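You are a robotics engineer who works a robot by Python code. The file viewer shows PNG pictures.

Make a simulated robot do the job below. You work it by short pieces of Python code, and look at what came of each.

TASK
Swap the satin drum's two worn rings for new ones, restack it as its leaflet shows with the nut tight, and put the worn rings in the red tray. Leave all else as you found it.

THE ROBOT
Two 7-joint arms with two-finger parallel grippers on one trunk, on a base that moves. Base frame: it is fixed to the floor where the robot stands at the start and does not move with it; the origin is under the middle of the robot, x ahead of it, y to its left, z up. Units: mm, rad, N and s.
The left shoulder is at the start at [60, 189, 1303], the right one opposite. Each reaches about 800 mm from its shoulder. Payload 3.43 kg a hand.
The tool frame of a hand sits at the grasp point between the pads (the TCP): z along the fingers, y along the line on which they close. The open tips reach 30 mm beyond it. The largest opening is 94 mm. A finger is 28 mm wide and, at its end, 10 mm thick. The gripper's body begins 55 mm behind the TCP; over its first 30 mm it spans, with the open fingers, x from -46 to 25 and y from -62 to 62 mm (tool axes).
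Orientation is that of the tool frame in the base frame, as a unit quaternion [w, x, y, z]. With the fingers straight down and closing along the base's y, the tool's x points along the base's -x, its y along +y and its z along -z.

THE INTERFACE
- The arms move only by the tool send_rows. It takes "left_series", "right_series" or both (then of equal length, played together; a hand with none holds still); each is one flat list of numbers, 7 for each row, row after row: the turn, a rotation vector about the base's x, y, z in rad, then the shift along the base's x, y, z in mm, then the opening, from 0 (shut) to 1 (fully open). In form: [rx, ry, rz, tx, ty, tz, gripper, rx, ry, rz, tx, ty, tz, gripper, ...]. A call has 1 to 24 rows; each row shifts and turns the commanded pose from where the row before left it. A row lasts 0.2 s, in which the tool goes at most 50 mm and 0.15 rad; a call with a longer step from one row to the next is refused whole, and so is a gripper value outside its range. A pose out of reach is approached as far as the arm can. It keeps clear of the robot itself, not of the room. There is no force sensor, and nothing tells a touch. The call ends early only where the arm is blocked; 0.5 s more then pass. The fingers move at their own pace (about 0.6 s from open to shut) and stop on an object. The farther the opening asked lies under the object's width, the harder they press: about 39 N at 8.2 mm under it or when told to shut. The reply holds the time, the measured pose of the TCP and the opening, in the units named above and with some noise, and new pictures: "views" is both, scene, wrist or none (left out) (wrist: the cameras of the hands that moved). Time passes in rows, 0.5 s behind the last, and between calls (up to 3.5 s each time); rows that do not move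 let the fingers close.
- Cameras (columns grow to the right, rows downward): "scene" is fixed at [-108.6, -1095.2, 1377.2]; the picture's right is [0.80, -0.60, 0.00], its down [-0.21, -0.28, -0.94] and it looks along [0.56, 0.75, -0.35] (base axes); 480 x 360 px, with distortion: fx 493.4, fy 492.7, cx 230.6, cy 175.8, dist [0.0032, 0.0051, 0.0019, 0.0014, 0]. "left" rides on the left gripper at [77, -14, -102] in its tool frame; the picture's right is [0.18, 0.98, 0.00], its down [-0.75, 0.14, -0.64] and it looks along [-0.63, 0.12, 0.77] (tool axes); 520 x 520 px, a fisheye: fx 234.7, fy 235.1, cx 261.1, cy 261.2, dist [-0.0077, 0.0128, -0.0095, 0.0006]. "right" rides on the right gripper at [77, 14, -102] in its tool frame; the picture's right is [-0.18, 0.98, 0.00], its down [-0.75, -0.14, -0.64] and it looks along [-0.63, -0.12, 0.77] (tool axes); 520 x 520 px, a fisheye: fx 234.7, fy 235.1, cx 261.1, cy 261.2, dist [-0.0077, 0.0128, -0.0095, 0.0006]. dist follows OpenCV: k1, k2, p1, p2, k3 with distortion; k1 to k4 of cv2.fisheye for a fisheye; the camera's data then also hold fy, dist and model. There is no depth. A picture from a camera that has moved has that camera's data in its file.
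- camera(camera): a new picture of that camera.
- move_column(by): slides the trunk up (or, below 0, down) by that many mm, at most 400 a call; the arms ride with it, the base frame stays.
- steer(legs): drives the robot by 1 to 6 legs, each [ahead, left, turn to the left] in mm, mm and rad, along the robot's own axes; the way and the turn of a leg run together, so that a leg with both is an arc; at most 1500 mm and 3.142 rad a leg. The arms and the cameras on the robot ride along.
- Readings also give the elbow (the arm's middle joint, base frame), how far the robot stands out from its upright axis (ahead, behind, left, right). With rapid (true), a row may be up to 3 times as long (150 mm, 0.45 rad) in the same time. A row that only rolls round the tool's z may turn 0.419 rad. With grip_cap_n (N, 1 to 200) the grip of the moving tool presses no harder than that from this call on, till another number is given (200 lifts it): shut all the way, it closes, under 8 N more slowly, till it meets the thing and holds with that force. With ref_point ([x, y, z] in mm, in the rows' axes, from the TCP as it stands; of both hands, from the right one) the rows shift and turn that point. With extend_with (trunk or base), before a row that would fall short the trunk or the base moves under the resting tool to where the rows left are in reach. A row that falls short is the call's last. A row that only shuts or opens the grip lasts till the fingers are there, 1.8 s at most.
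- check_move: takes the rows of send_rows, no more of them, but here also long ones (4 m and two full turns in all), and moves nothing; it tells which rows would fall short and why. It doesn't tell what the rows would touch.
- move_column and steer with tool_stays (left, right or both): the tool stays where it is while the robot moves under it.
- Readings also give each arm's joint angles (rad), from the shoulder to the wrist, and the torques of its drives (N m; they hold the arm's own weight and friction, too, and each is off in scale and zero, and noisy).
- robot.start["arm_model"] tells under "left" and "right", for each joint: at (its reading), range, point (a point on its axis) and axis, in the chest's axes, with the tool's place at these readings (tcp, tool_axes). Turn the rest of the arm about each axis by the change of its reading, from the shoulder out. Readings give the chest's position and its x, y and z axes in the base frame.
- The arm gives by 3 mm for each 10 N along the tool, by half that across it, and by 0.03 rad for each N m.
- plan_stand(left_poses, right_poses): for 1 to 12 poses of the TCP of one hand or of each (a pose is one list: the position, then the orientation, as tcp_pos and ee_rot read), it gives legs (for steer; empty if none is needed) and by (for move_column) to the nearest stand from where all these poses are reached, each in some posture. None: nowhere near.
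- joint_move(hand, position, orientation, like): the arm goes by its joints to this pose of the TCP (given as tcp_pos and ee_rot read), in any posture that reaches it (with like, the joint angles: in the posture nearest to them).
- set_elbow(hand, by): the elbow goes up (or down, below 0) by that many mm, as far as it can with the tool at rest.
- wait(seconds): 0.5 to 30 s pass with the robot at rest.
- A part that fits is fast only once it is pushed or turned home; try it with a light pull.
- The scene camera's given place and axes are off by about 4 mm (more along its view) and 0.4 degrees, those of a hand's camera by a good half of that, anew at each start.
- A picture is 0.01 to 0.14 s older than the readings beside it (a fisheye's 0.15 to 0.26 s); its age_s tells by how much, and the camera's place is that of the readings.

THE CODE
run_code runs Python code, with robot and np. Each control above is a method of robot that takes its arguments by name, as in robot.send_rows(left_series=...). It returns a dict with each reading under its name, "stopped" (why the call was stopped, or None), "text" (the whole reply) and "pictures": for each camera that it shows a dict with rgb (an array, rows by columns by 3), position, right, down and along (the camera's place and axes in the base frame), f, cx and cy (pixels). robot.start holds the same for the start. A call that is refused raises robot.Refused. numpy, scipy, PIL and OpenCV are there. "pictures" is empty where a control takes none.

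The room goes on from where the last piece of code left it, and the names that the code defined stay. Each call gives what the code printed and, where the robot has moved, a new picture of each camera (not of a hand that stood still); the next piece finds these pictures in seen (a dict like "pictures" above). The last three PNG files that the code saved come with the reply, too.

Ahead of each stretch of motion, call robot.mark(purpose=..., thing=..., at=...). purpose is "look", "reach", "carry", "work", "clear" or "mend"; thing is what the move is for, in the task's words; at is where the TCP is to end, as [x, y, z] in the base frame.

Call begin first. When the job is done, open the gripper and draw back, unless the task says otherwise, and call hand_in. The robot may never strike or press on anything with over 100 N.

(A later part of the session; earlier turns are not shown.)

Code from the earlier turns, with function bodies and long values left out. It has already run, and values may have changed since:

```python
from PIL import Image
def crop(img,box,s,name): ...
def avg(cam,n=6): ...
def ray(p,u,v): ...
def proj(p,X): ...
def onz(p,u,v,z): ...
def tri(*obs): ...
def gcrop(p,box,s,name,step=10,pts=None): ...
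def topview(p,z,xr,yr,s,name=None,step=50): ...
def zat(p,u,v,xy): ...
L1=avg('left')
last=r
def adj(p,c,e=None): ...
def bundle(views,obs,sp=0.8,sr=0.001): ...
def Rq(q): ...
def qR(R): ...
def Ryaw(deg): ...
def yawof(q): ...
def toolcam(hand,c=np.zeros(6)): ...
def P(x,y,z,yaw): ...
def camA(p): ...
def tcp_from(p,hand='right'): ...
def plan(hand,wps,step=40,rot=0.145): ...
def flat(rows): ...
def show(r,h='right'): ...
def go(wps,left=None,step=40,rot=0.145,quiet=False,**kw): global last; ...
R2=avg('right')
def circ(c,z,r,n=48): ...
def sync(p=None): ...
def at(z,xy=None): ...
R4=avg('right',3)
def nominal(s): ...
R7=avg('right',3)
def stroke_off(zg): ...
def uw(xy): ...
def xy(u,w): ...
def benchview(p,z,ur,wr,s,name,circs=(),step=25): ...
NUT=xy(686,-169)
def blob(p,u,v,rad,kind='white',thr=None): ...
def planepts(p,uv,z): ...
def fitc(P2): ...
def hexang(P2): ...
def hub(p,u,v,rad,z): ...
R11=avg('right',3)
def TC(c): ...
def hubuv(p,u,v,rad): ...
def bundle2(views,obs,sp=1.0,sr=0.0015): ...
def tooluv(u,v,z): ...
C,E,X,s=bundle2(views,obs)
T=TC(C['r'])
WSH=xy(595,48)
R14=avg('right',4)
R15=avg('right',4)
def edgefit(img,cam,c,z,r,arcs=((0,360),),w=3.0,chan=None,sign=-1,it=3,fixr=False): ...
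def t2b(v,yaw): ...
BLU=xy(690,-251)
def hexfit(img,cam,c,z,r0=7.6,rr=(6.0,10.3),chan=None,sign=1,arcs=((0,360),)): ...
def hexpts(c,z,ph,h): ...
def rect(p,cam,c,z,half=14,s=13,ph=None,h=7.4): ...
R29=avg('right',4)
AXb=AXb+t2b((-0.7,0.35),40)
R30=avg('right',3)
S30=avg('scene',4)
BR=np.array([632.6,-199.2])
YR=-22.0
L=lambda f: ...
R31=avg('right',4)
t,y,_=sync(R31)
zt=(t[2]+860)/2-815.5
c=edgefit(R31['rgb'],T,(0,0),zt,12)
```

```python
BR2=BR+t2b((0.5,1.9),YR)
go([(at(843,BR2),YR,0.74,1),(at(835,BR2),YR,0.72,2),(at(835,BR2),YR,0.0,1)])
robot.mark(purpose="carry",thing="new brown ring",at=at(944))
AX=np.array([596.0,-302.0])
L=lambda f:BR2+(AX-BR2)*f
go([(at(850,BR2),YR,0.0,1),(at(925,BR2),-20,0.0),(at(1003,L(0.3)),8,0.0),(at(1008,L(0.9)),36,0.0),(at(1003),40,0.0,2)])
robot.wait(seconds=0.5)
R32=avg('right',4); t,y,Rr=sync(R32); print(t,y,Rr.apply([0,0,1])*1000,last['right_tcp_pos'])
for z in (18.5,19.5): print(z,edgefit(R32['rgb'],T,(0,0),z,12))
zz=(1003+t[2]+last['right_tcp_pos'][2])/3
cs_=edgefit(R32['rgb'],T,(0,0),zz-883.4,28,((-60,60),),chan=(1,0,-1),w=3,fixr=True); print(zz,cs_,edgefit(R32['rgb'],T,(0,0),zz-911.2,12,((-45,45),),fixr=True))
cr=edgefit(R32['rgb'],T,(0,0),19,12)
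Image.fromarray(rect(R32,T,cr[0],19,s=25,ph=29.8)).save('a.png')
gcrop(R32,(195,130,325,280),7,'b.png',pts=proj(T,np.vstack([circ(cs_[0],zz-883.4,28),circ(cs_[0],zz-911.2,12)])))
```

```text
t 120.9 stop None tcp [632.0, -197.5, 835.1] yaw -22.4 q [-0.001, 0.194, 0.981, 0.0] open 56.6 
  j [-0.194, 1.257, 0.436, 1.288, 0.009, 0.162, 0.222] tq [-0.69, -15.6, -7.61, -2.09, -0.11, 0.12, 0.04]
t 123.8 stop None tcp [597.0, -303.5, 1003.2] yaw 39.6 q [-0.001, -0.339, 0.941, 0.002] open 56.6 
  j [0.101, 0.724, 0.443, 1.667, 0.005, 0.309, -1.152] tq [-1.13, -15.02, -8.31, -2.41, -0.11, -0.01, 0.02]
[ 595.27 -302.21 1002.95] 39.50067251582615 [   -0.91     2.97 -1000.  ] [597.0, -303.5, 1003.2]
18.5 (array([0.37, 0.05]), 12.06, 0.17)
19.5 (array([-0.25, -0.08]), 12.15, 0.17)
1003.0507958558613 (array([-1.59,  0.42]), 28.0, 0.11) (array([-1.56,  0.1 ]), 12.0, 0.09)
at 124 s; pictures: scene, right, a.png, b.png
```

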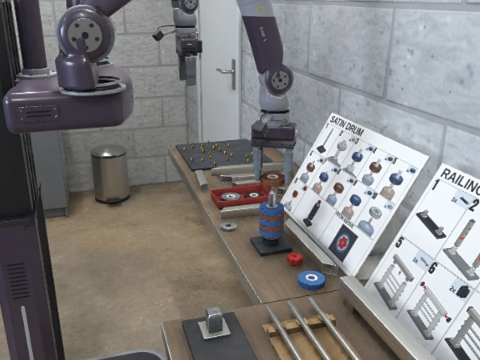

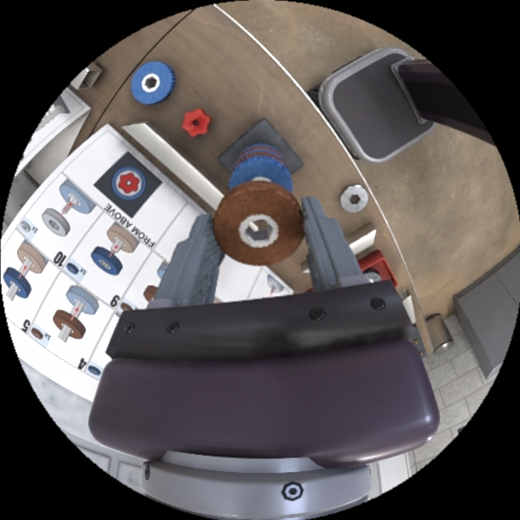

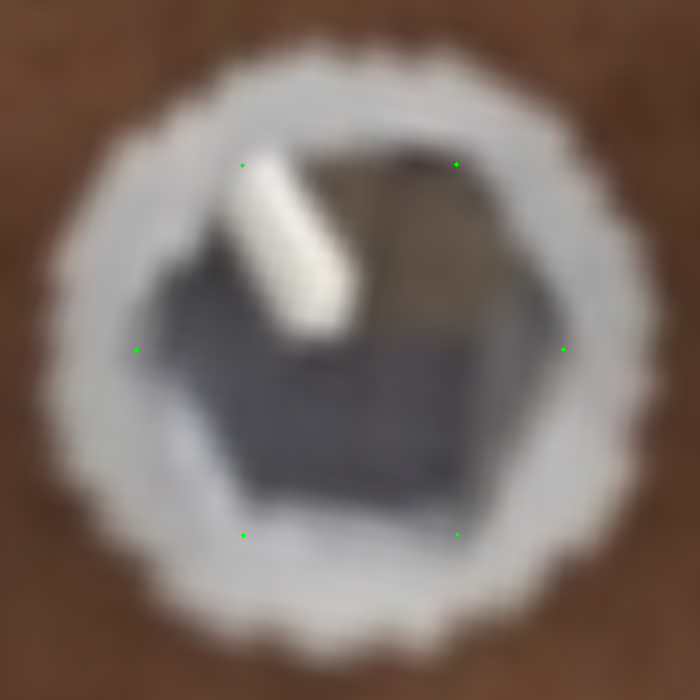

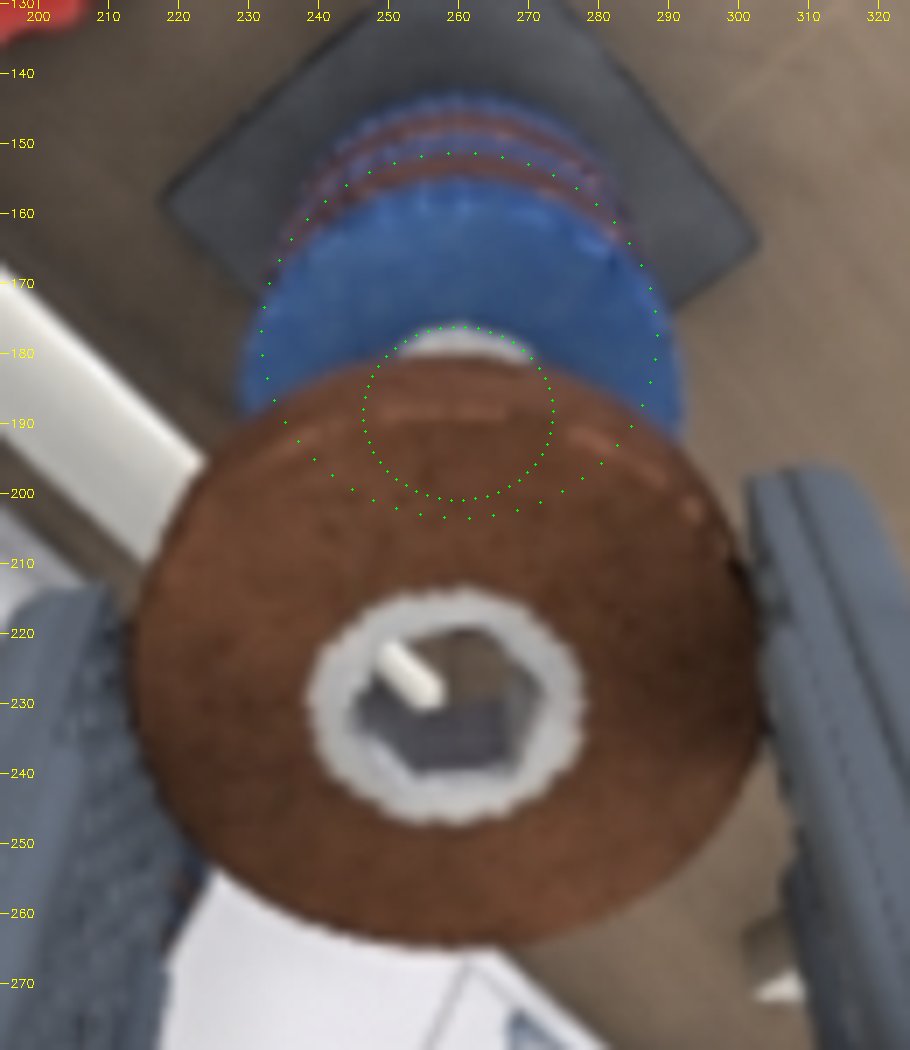

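```python
AXr=AX+t2b((-1.4,0.35),40); print(AXr)
go([(at(997,AXr),40,0.0,1),(at(982,AXr),40,0.0,2)])
robot.wait(seconds=0.5)
R33=avg('right',4); t,y,Rr=sync(R33); print(t,y,Rr.apply([0,0,1])*1000,last['right_tcp_pos'])
cr=edgefit(R33['rgb'],T,(0,0),19,12); print(cr)
print('stud',edgefit(R33['rgb'],T,(0,0),19,3.1,((60,360),),w=1.8),'ref',edgefit(R29['rgb'],T,(-2,0.5),19,3.1,((60,360),),w=1.5))
print(edgefit(R33['rgb'],T,(0,0),982-883.4,28,((-60,60),),chan=(1,0,-1),w=2,fixr=True))
Image.fromarray(rect(R33,T,cr[0],19,s=30,ph=29.8)).save('a.png')
```

```text
[ 596.85 -300.83]
t 125.4 stop None tcp [597.8, -301.8, 983.1] yaw 39.5 q [0.0, -0.338, 0.941, 0.002] open 56.6 
  j [0.096, 0.775, 0.457, 1.634, 0.005, 0.278, -1.143] tq [-1.24, -14.27, -8.38, -2.58, -0.09, 0.02, 0.05]
[ 597.6  -299.31  983.33] 39.45041821086852 [   -1.95     1.61 -1000.  ] [597.8, -301.8, 983.1]
(array([ 0.06, -0.01]), 12.11, 0.17)
stud (array([1.49, 0.31]), 3.0, 0.04) ref (array([-2.31,  0.67]), 3.13, 0.03)
(array([ 1.  , -0.39]), 28.0, 0.09)
at 126 s; pictures: scene, right, a.png
```

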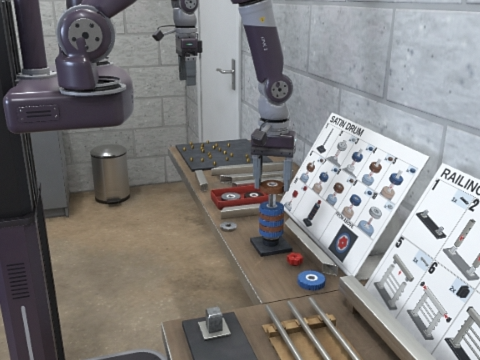

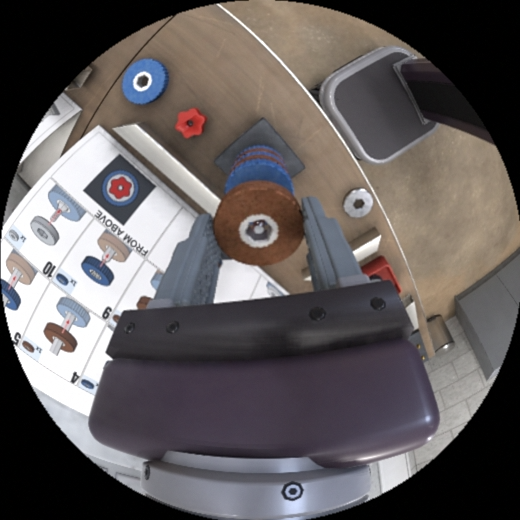

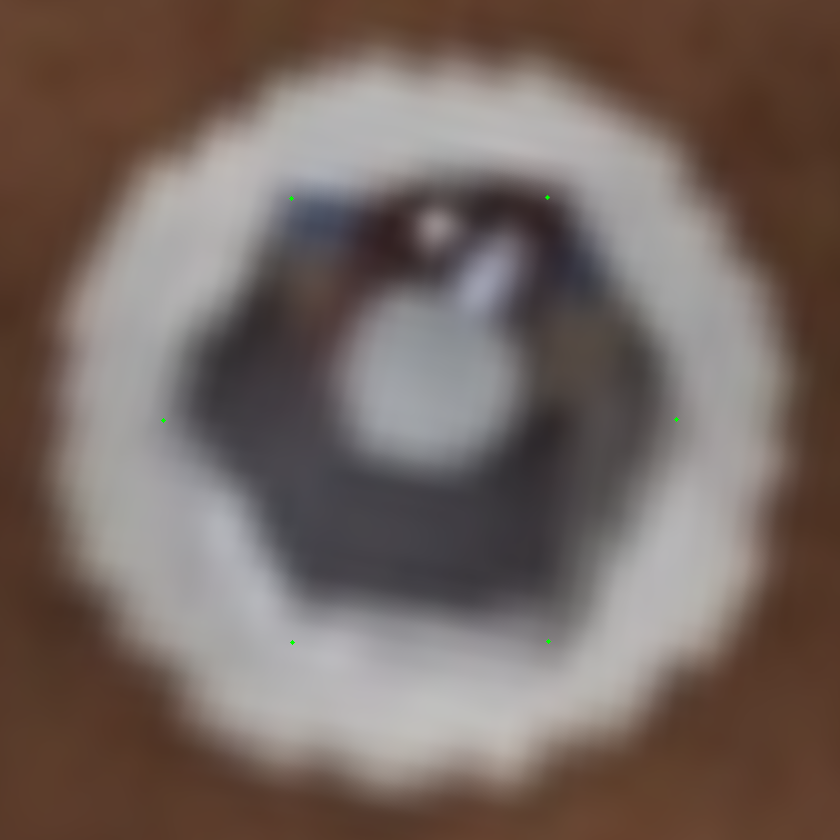

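```python
AXr=AXr+t2b((0.55,0.0),40)
robot.mark(purpose="work",thing="new brown ring",at=at(944,AXr))
go([(at(978,AXr),40,0.0,1),(at(965,AXr),40,0.0,4)])
z=sync()[0][2]; print(z)
if z<967.5:
    go([(at(950,AXr),40,0.0,2),(at(941,AXr),40,0.0,3)])
    R34=avg('right',3); S34=avg('scene',4); print(sync(R34)[:2],edgefit(R34['rgb'],T,(0,0),19,12,((-105,105),)))
    gcrop(S34,(245,175,300,245),14,'b.png',step=5)
```

```text
t 127.1 stop None tcp [598.1, -301.7, 963.9] yaw 39.5 q [-0.001, -0.338, 0.941, 0.002] open 56.6 
  j [0.094, 0.827, 0.466, 1.597, 0.003, 0.255, -1.143] tq [-0.75, -15.31, -8.92, -2.99, 0.02, -0.1, -0.01]
965.4218609249077
t 128.3 stop None tcp [596.8, -301.8, 943.1] yaw 39.5 q [-0.001, -0.338, 0.941, 0.002] open 56.6 
  j [0.098, 0.892, 0.475, 1.552, 0.005, 0.225, -1.147] tq [-0.29, -12.58, -6.83, -2.04, -0.07, -0.06, -0.07]
(array([ 596.61, -299.98,  943.09]), np.float64(39.582053443406835)) (array([ 0.02, -0.  ]), 12.14, 0.14)
at 128 s; pictures: scene, right, b.png
```

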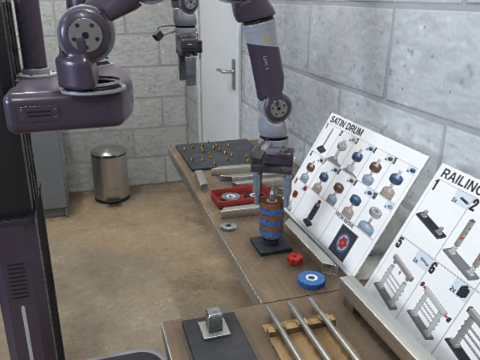

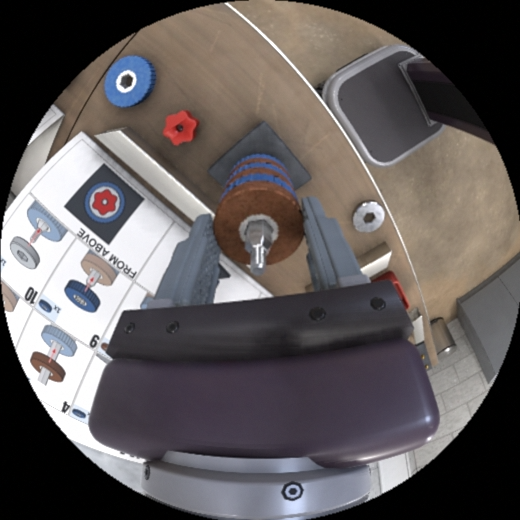

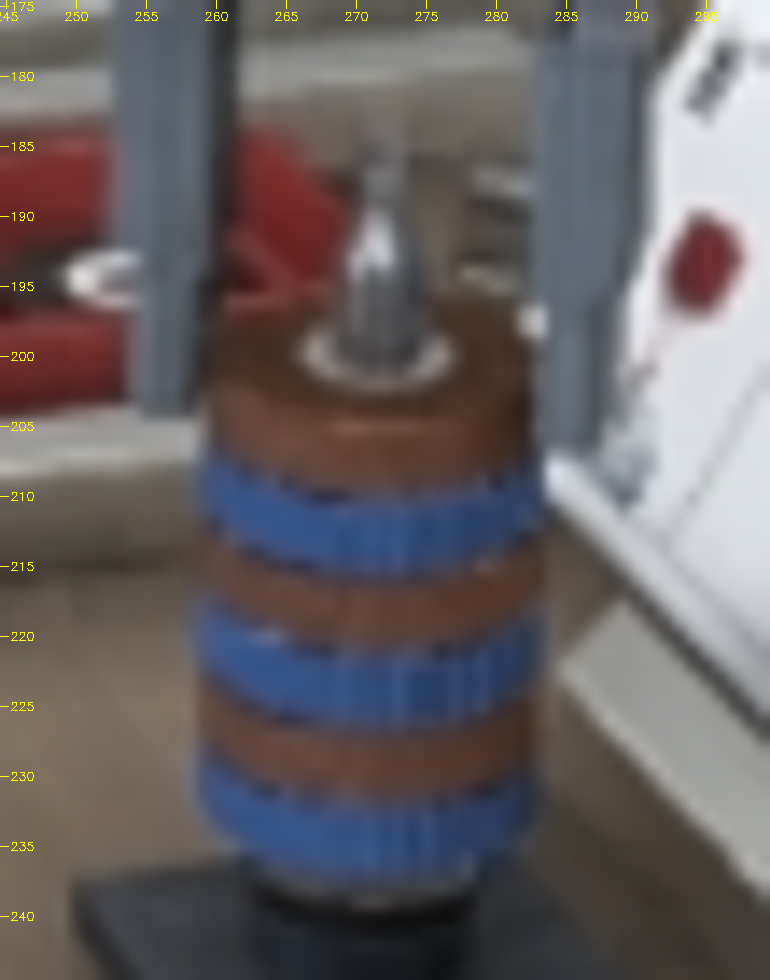

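```python
robot.mark(purpose="clear",thing="new brown ring",at=at(1000,AXr))
go([(at(943,AXr),40,0.6,1),(at(943,AXr),40,0.76,1),(at(945,AXr),40,0.76,1),(at(1000,AXr),40,0.76)],quiet=True)
robot.mark(purpose="reach",thing="good top blue ring",at=at(835,BLU))
L=lambda f:AXr+(BLU-AXr)*f
go([(at(1004,L(0.4)),22,0.76),(at(950,L(0.87)),-5,0.76),(at(890,BLU),-20,0.76),(at(860,BLU),-20,0.76,2)])
robot.wait(seconds=0.5)
R35=avg('right',4); t,y,_=sync(R35); print(t,y)
zt=(t[2]+860+last['right_tcp_pos'][2])/3-815.5; c=edgefit(R35['rgb'],T,(0,0),zt,12); print(zt,c)
Image.fromarray(rect(R35,T,c[0],zt,s=25,ph=29.8)).save('a.png')
```

```text
t 132.7 stop None tcp [561.2, -476.0, 859.6] yaw -20.5 q [-0.002, 0.178, 0.984, 0.002] open 71.7 
  j [0.478, 1.34, 0.311, 1.056, 0.0, 0.438, -0.476] tq [-1.06, -17.35, -8.58, -3.1, 0.0, 0.07, -0.03]
[ 562.5  -473.11  859.17] -20.357599465228773
44.0904497211078 (array([1.89, 0.46]), 12.08, 0.14)
at 133 s; pictures: scene, right, a.png
```

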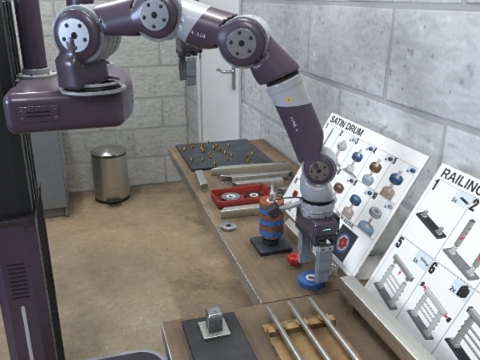

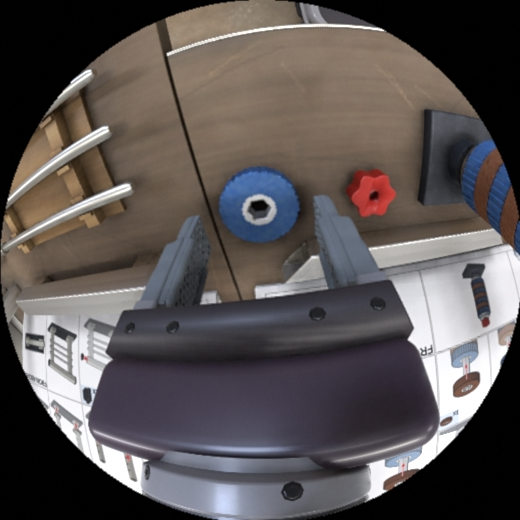

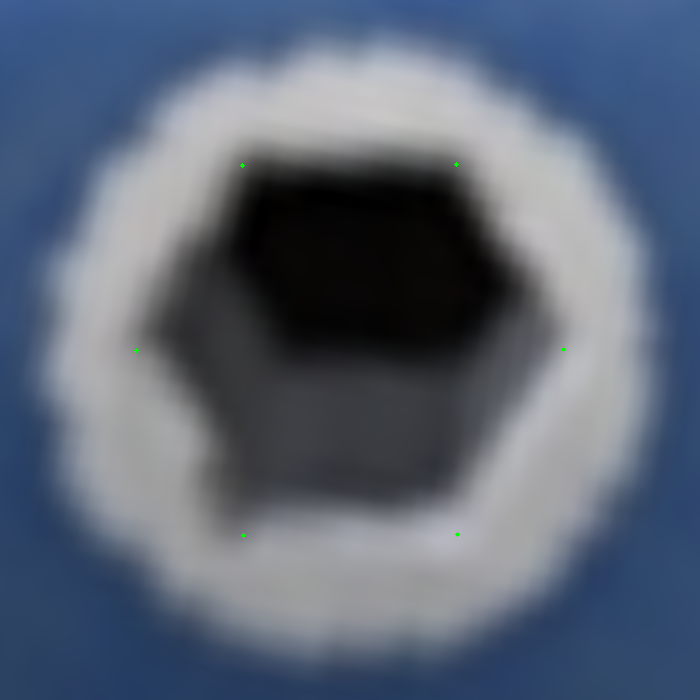

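```python
BL2=BLU+t2b((1.1,0.45),-20)
go([(at(843,BL2),-20,0.74,1),(at(835,BL2),-20,0.72,2),(at(835,BL2),-20,0.0,1)])
robot.mark(purpose="carry",thing="good top blue ring",at=at(958))
AX=np.array([596.4,-301.8])
L=lambda f:BL2+(AX-BL2)*f
go([(at(850,BL2),-20,0.0,1),(at(930,L(0.1)),-5,0.0),(at(1002,L(0.55)),18,0.0),(at(1008,L(0.92)),37,0.0),(at(1003),40,0.0,2)])
robot.wait(seconds=0.5)
R36=avg('right',4); t,y,Rr=sync(R36); print(t,y,Rr.apply([0,0,1])*1000,last['right_tcp_pos'])
for z in (18.5,19.5): print(z,edgefit(R36['rgb'],T,(0,0),z,12))
zz=(1003+t[2]+last['right_tcp_pos'][2])/3
cs_=edgefit(R36['rgb'],T,(0,0),zz-883.4,28,((-60,60),),chan=(1,0,-1),w=3,fixr=True); print(zz,cs_,edgefit(R36['rgb'],T,(0,0),zz-911.2,28,((-60,60),),chan=(1,0,-1),w=3,fixr=True))
cr=edgefit(R36['rgb'],T,(0,0),19,12)
Image.fromarray(rect(R36,T,cr[0],19,s=25,ph=29.8)).save('a.png')
gcrop(R36,(195,130,325,280),7,'b.png',pts=proj(T,np.vstack([circ(cs_[0],zz-883.4,28),circ(cs_[0],zz-925.1,28)])))
```

```text
t 135.0 stop None tcp [559.5, -474.0, 834.6] yaw -20.5 q [-0.001, 0.178, 0.984, 0.002] open 56.5 
  j [0.482, 1.424, 0.297, 0.988, 0.002, 0.433, -0.482] tq [-0.66, -17.83, -8.59, -3.13, -0.09, -0.09, 0.02]
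t 137.9 stop None tcp [597.7, -302.4, 1003.8] yaw 39.3 q [-0.002, -0.336, 0.942, -0.001] open 56.5 
  j [0.096, 0.742, 0.419, 1.682, -0.01, 0.298, -1.126] tq [-0.38, -14.89, -8.61, -2.76, 0.03, 0.12, -0.02]
[ 597.37 -300.44 1003.44] 39.287390815937556 [   -1.4    -1.7 -1000. ] [597.7, -302.4, 1003.8]
18.5 (array([0.09, 0.07]), 12.01, 0.17)
19.5 (array([-0.53, -0.06]), 12.11, 0.17)
1003.4133338868036 (array([-0.72,  1.14]), 28.0, 0.07) (array([-0.48,  1.1 ]), 28.0, 0.16)
at 138 s; pictures: scene, right, a.png, b.png
```

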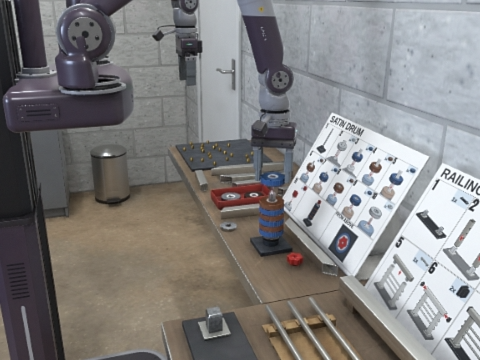

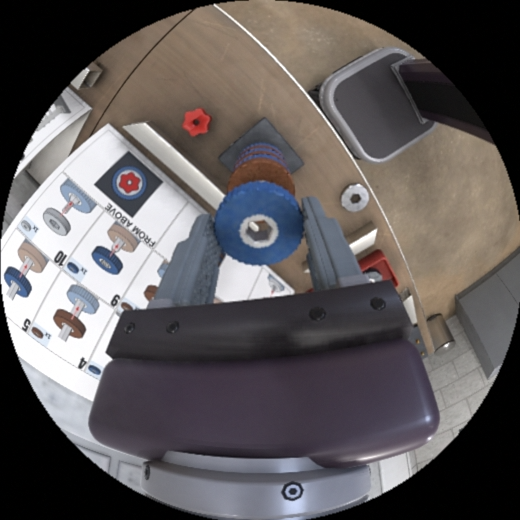

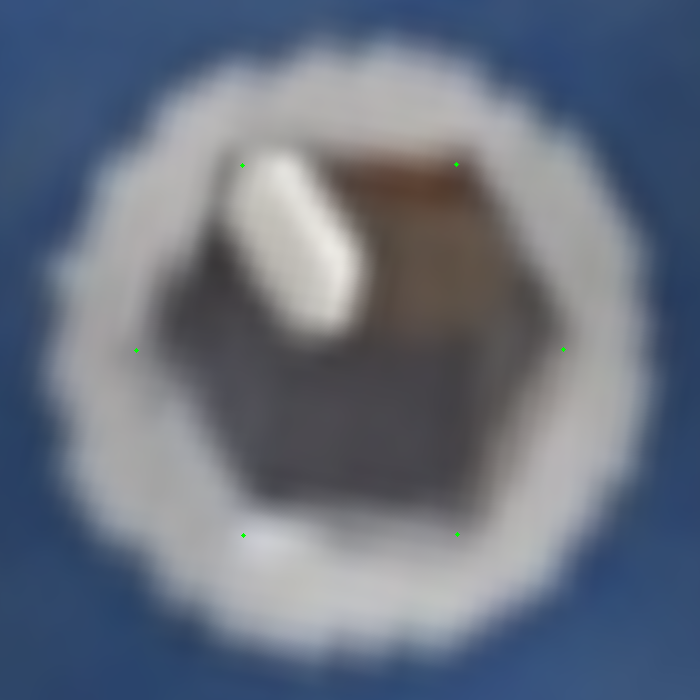

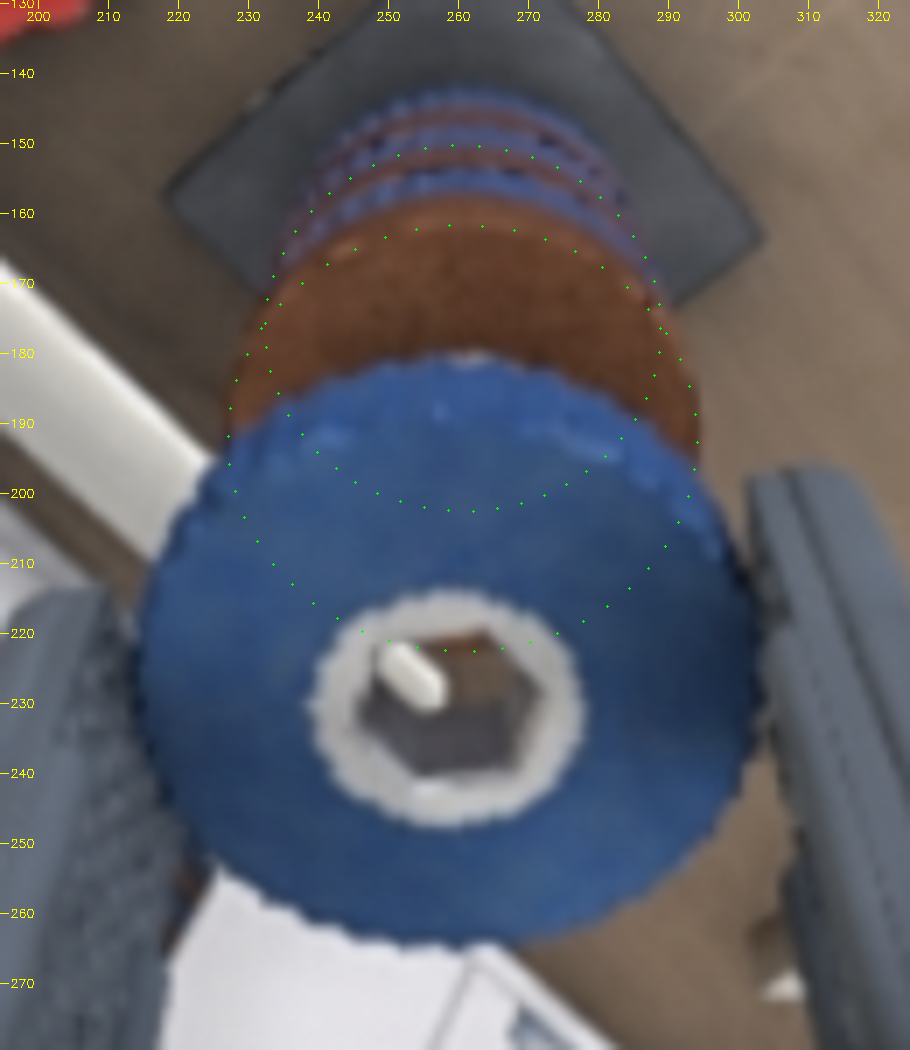

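```python
AXt=AX+t2b((-0.2,1.1),40)
robot.mark(purpose="work",thing="good top blue ring",at=at(958,AXt))
go([(at(997,AXt),40.2,0.0,1),(at(982,AXt),40.2,0.0,2)])
robot.wait(seconds=0.5)
R37=avg('right',4); t,y,Rr=sync(R37); zz=(982+t[2]+last['right_tcp_pos'][2])/3
cr=edgefit(R37['rgb'],T,(0,0),18.8,12); st=edgefit(R37['rgb'],T,(0,0),zz-963,3.1,((60,360),),w=1.8); sk=edgefit(R37['rgb'],T,(0,0),zz-911.2,28,((-60,60),),chan=(1,0,-1),w=2,fixr=True)
print(zz,cr,st,sk)
d=(st[0]+sk[0])/2-cr[0]; print(d)
Image.fromarray(rect(R37,T,cr[0],19,s=20,ph=29.8)).save('a.png')
if np.linalg.norm(d)<1.5:
    AXt=AXt+t2b(d*0.8,40)
    go([(at(978,AXt),40.2,0.0,1),(at(966,AXt),40.2,0.0,4)])
    z=sync()[0][2]; print(z)
    if z<968.5:
        go([(at(955,AXt),40.2,0.0,3)])
        R38=avg('right',3); S38=avg('scene',4); print(sync(R38)[:2],edgefit(R38['rgb'],T,(0,0),19,12,((-125,125),)))
        gcrop(S38,(245,175,300,245),14,'b.png',step=5)
```

```text
t 139.3 stop None tcp [597.1, -301.6, 980.0] yaw 39.8 q [-0.002, -0.34, 0.94, 0.001] open 56.5 
  j [0.093, 0.799, 0.435, 1.646, -0.012, 0.264, -1.129] tq [-0.82, -15.39, -8.24, -2.14, -0.02, -0.02, -0.02]
980.8074568352895 (array([-0.09,  0.03]), 12.04, 0.18) (array([ 0.89, -0.38]), 3.09, 0.06) (array([ 0.72, -0.54]), 28.0, 0.13)
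[ 0.89 -0.49]
t 141.1 stop None tcp [596.8, -301.6, 967.2] yaw 39.8 q [-0.001, -0.34, 0.94, 0.0] open 56.5 
  j [0.096, 0.838, 0.442, 1.62, -0.007, 0.241, -1.14] tq [0.12, -14.3, -7.56, -2.08, -0.24, 0.18, 0.02]
967.2322762901064
t 142.0 stop None tcp [596.3, -302.2, 958.1] yaw 39.8 q [-0.001, -0.34, 0.94, -0.002] open 56.5 
  j [0.096, 0.866, 0.449, 1.6, -0.01, 0.227, -1.133] tq [-0.39, -12.28, -6.33, -1.13, -0.18, 0.52, 0.04]
(array([ 597.24, -299.79,  957.37]), np.float64(39.724523051437416)) (array([-0.1 ,  0.01]), 12.01, 0.17)
at 142 s; pictures: scene, right, a.png, b.png
```

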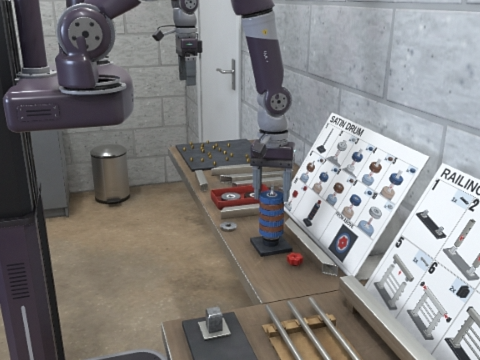

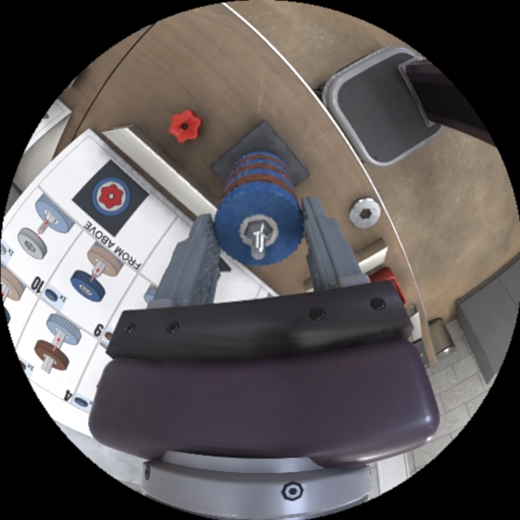

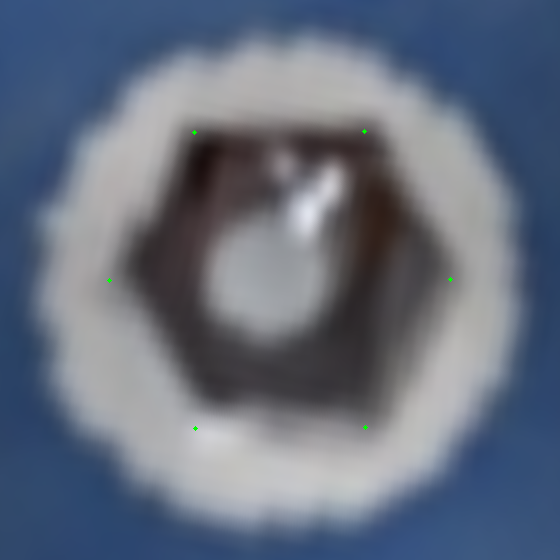

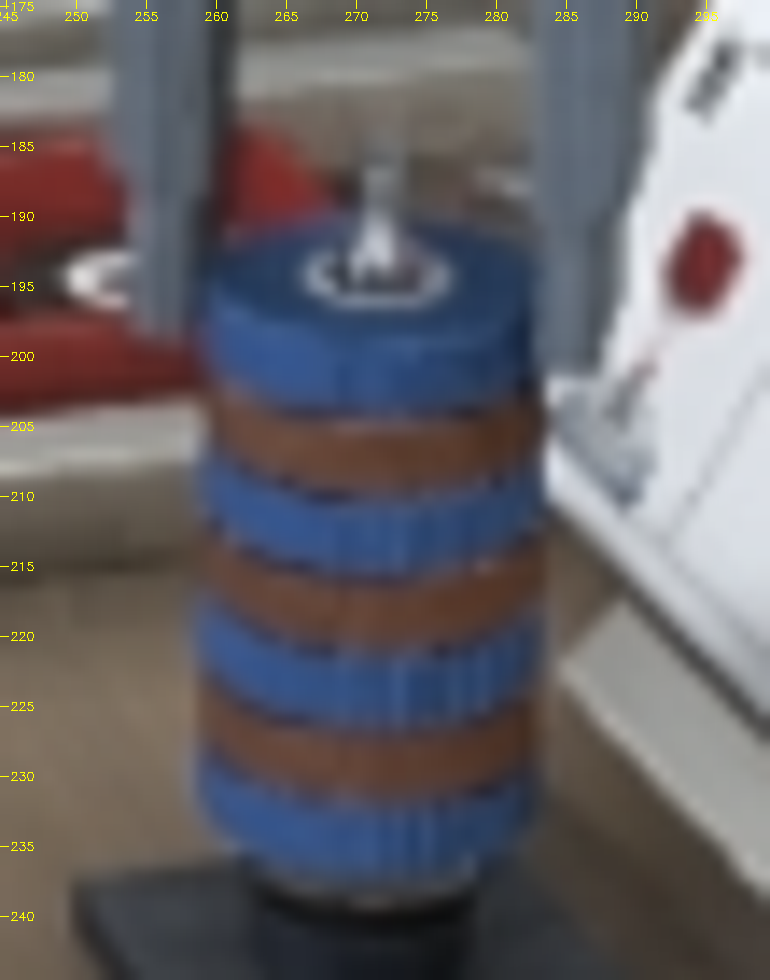

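```python
robot.mark(purpose="clear",thing="good top blue ring",at=at(1000,AXt))
go([(at(957.5,AXt),40,0.6,1),(at(957.5,AXt),40,0.76,1),(at(960,AXt),40,0.76,1),(at(1000,AXt),40,0.74)],quiet=True)
robot.mark(purpose="reach",thing="top washer of the satin drum",at=at(834,WSH))
L=lambda f:AXt+(WSH-AXt)*f
go([(at(1003,L(0.5)),15,0.66),(at(950,L(0.92)),-8,0.62),(at(890,WSH),-20,0.62),(at(855,WSH),-20,0.62,2)])
robot.wait(seconds=0.5)
R39=avg('right',4); t,y,_=sync(R39); print(t,y)
zt=(t[2]+855+last['right_tcp_pos'][2])/3-809.5
c=edgefit(R39['rgb'],T,(0,0),zt,21.3,((100,260),),chan=(0,.3,.7)); print(zt,c)
print('ref',edgefit(R15['rgb'],T,(0,0),24.8,21.3,((120,240),),chan=(0,.3,.7)))
Image.fromarray(rect(R39,T,c[0],zt,half=26,s=16,ph=29.8,h=7.6)).save('a.png')
```

```text
t 146.6 stop None tcp [575.5, -160.8, 856.4] yaw -20.3 q [0.0, 0.176, 0.984, -0.002] open 58.5 
  j [-0.281, 1.042, 0.651, 1.463, 0.178, -0.016, 0.101] tq [-1.03, -14.11, -6.61, -0.69, 0.0, 0.01, -0.03]
[ 577.53 -160.09  856.11] -20.24267717412421
46.33769131322981 (array([1.39, 3.42]), 21.69, 0.15)
ref (array([2.46, 0.37]), 21.97, 0.1)
at 147 s; pictures: scene, right, a.png
```

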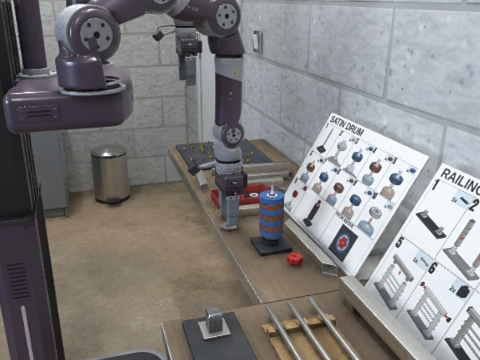

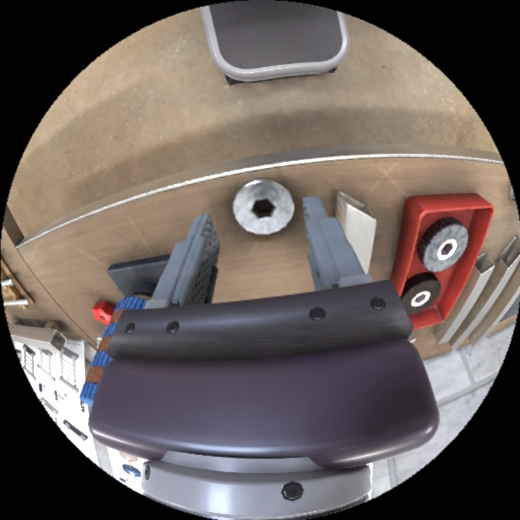

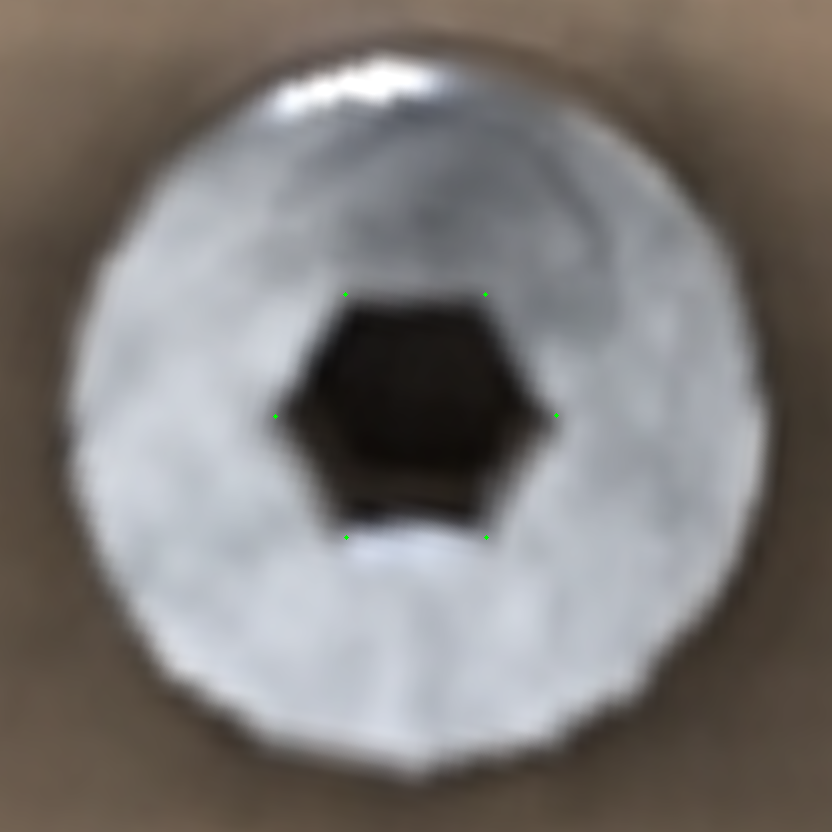

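```python
WS2=WSH+t2b((1.0,3.2),-20)
go([(at(842,WS2),-20,0.6,1),(at(833.5,WS2),-20,0.58,2),(at(833.5,WS2),-20,0.0,1)])
print(sync()[:2])
robot.mark(purpose="carry",thing="top washer of the satin drum",at=at(972))
AX=np.array([596.0,-301.6])
L=lambda f:WS2+(AX-WS2)*f
go([(at(848,WS2),-20,0.0,1),(at(925,L(0.03)),-14,0.0),(at(1002,L(0.45)),12,0.0),(at(1007,L(0.92)),37,0.0),(at(1001),40,0.0,2)])
robot.wait(seconds=0.5)
R40=avg('right',4); t,y,Rr=sync(R40); print(t,y,Rr.apply([0,0,1])*1000,last['right_tcp_pos'])
zz=(1001+t[2]+last['right_tcp_pos'][2])/3
cw=edgefit(R40['rgb'],T,(0.5,0),24.5,21.7,((125,235),),chan=(0,.3,.7),sign=0,w=2,fixr=True); print(cw,'ref',edgefit(R14['rgb'],T,(2,0),24.7,21.7,((150,235),),chan=(0,.3,.7),sign=0,w=2,fixr=True))
cs_=edgefit(R40['rgb'],T,(0,0),zz-911.2,28,((-60,60),),chan=(1,0,-1),w=3,fixr=True); print(zz,cs_)
Image.fromarray(np.hstack([rect(R40,T,(0,0),24.5,half=26,s=11,ph=29.8,h=7.6),rect(R14,T,(0,0),24.5,half=26,s=11,ph=29.8,h=7.6)])).save('a.png')
```

```text
t 149.5 stop None tcp [575.6, -158.2, 834.3] yaw -20.3 q [-0.002, 0.176, 0.984, -0.001] open 42.6 
  j [-0.286, 1.091, 0.71, 1.344, 0.155, -0.002, 0.129] tq [-0.41, -14.27, -6.23, -0.91, -0.09, 0.05, 0.04]
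(array([ 575.52, -158.11,  833.52]), np.float64(-20.175887882769302))
t 153.1 stop None tcp [595.9, -301.7, 999.8] yaw 39.6 q [0.0, -0.339, 0.941, 0.003] open 42.6 
  j [0.098, 0.73, 0.456, 1.658, 0.012, 0.304, -1.155] tq [-0.76, -14.44, -8.69, -2.62, 0.05, 0.09, -0.04]
[ 597.3  -300.03 1000.99] 39.580961717833304 [   1.85    6.77 -999.98] [595.9, -301.7, 999.8]
(array([-0.15, -0.78]), 21.7, 0.17) ref (array([ 2.03, -0.44]), 21.7, 0.19)
1000.596464493956 (array([ 0.37, -0.57]), 28.0, 0.1)
at 154 s; pictures: scene, right, a.png
```

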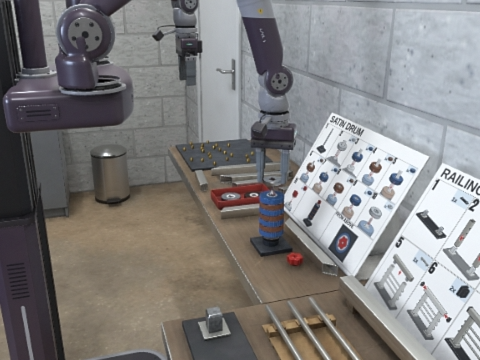

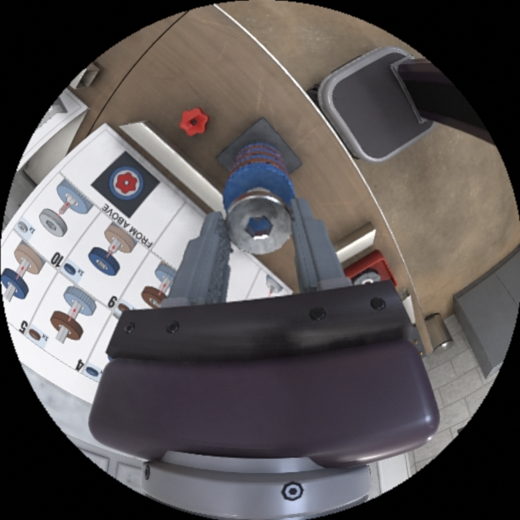

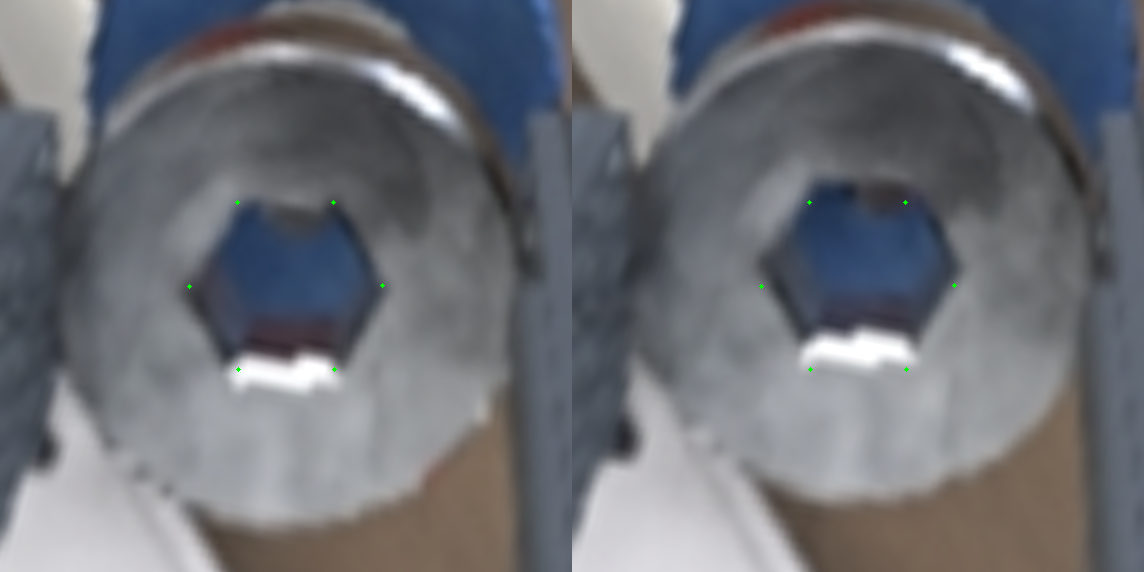

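```python
AXw=AX+t2b((0.1,-0.3),40)
robot.mark(purpose="work",thing="top washer of the satin drum",at=at(971.5,AXw))
go([(at(987,AXw),40,0.0,2)])
robot.wait(seconds=0.5)
R41=avg('right',4); t,y,Rr=sync(R41); zz=(987+t[2]+last['right_tcp_pos'][2])/3
st=edgefit(R41['rgb'],T,(0,0),zz-963,3.1,((60,360),),w=1.8); sk=edgefit(R41['rgb'],T,(0,0),zz-911.2,28,((-60,60),),chan=(1,0,-1),w=2,fixr=True); print(zz,st,sk)
Image.fromarray(rect(R41,T,(0,0),24.5,s=20,ph=29.8,h=7.6)).save('a.png')
d=(st[0]+sk[0])/2-np.array([-0.1,0]); print(d)
if np.linalg.norm(d)<1.5:
    AXw=AXw+t2b(d*0.7,40)
    go([(at(983,AXw),40,0.0,1),(at(969,AXw),40,0.0,5)])
    R42=avg('right',3); S42=avg('scene',4); print(sync(R42)[:2])
    gcrop(S42,(245,165,300,225),14,'b.png',step=5); gcrop(R42,(195,150,325,270),8,'c.png')
```

```text
t 154.5 stop None tcp [596.1, -302.4, 987.7] yaw 39.6 q [0.0, -0.339, 0.941, 0.003] open 42.6 
  j [0.099, 0.766, 0.463, 1.632, 0.014, 0.283, -1.159] tq [-1.14, -15.2, -8.26, -2.21, -0.1, -0.02, 0.03]
987.3178599545259 (array([-1.  ,  0.48]), 3.12, 0.07) (array([-0.36,  0.09]), 28.0, 0.09)
[-0.58  0.28]
t 156.3 stop None tcp [595.7, -302.3, 969.8] yaw 39.6 q [0.0, -0.339, 0.941, 0.003] open 42.6 
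  j [0.099, 0.812, 0.471, 1.602, 0.017, 0.258, -1.161] tq [-0.56, -12.66, -6.95, -2.22, -0.09, 0.04, 0.0]
(array([ 596.86, -300.38,  969.05]), np.float64(39.683813372051304))
at 156 s; pictures: scene, right, a.png, b.png, c.png
```

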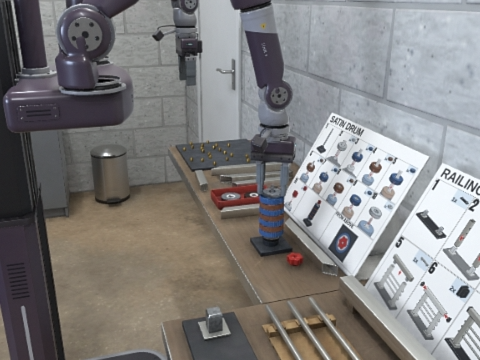

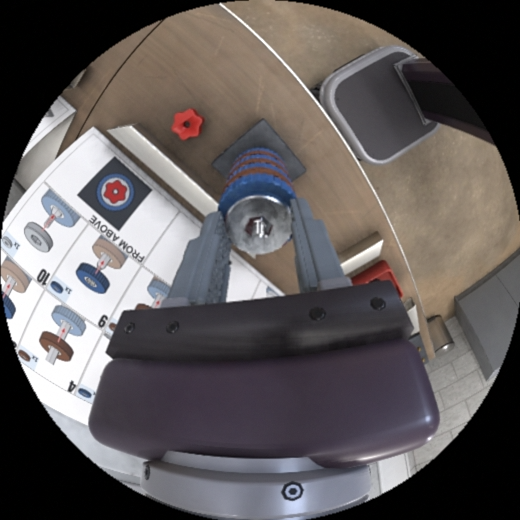

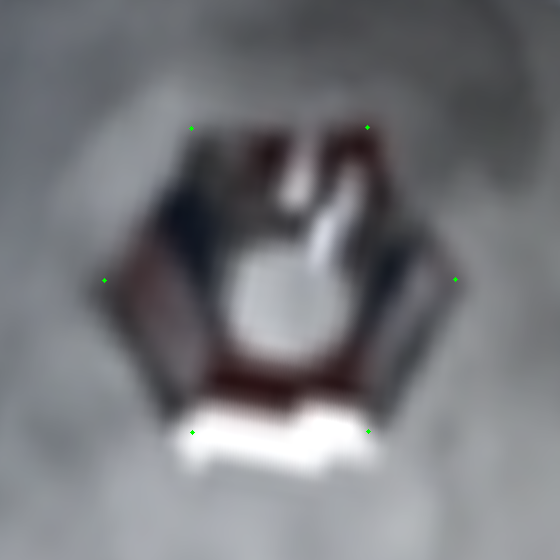

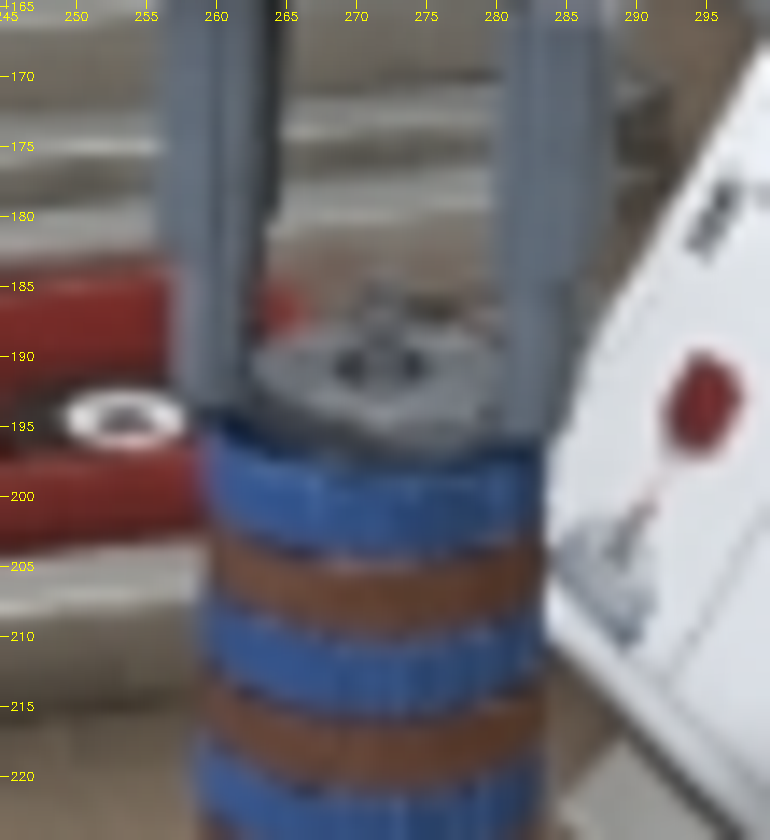

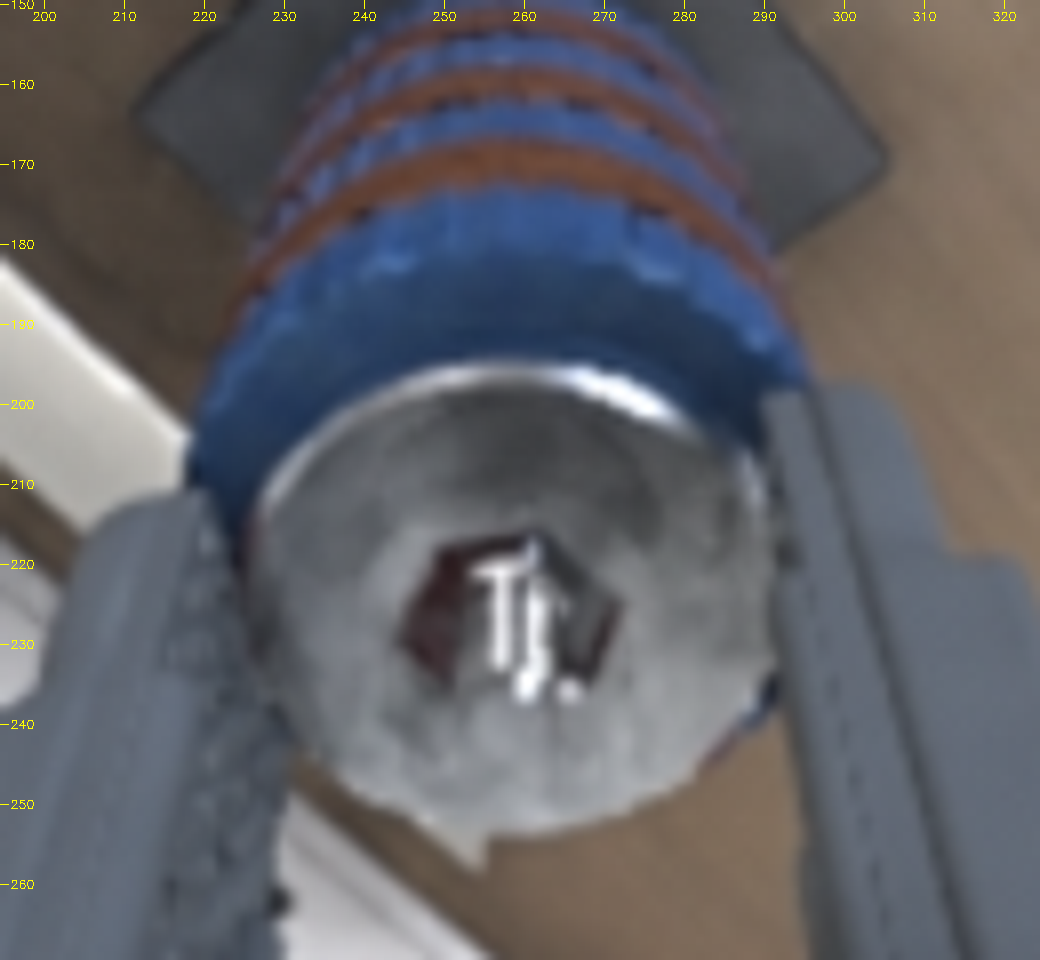

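```python
robot.mark(purpose="clear",thing="top washer of the satin drum",at=at(1000,AXw))
go([(at(971,AXw),40,0.45,1),(at(971,AXw),40,0.6,1),(at(974,AXw),40,0.6,1),(at(1000,AXw),40,0.58)],quiet=True)
robot.mark(purpose="reach",thing="nut of the satin drum",at=at(836.5,NUT))
L=lambda f:AXw+(NUT-AXw)*f
go([(at(1002,L(0.65)),58,0.5),(at(950,NUT),70,0.48),(at(880,NUT),70,0.48),(at(862,NUT),70,0.48,2)])
robot.wait(seconds=0.5)
R43=avg('right',4); t,y,_=sync(R43); print(t,y)
zt=(t[2]+862+last['right_tcp_pos'][2])/3-820.5; print(zt)
Image.fromarray(np.hstack([rect(R43,T,(0,0),zt,half=24,s=12,ph=0,h=17.5*.866),rect(R11,T,(0,0),16.2,half=24,s=12,ph=0,h=17.5*.866)])).save('a.png')
```

```text
t 160.3 stop None tcp [585.7, -397.0, 864.1] yaw 69.6 q [-0.002, -0.571, 0.821, 0.0] open 44.8 
  j [0.309, 1.229, 0.401, 1.206, -0.016, 0.304, -1.864] tq [-0.72, -16.86, -8.02, -2.39, -0.06, -0.02, 0.05]
[ 585.84 -394.31  863.51] 69.62717243967643
42.7032120335831
at 161 s; pictures: scene, right, a.png
```

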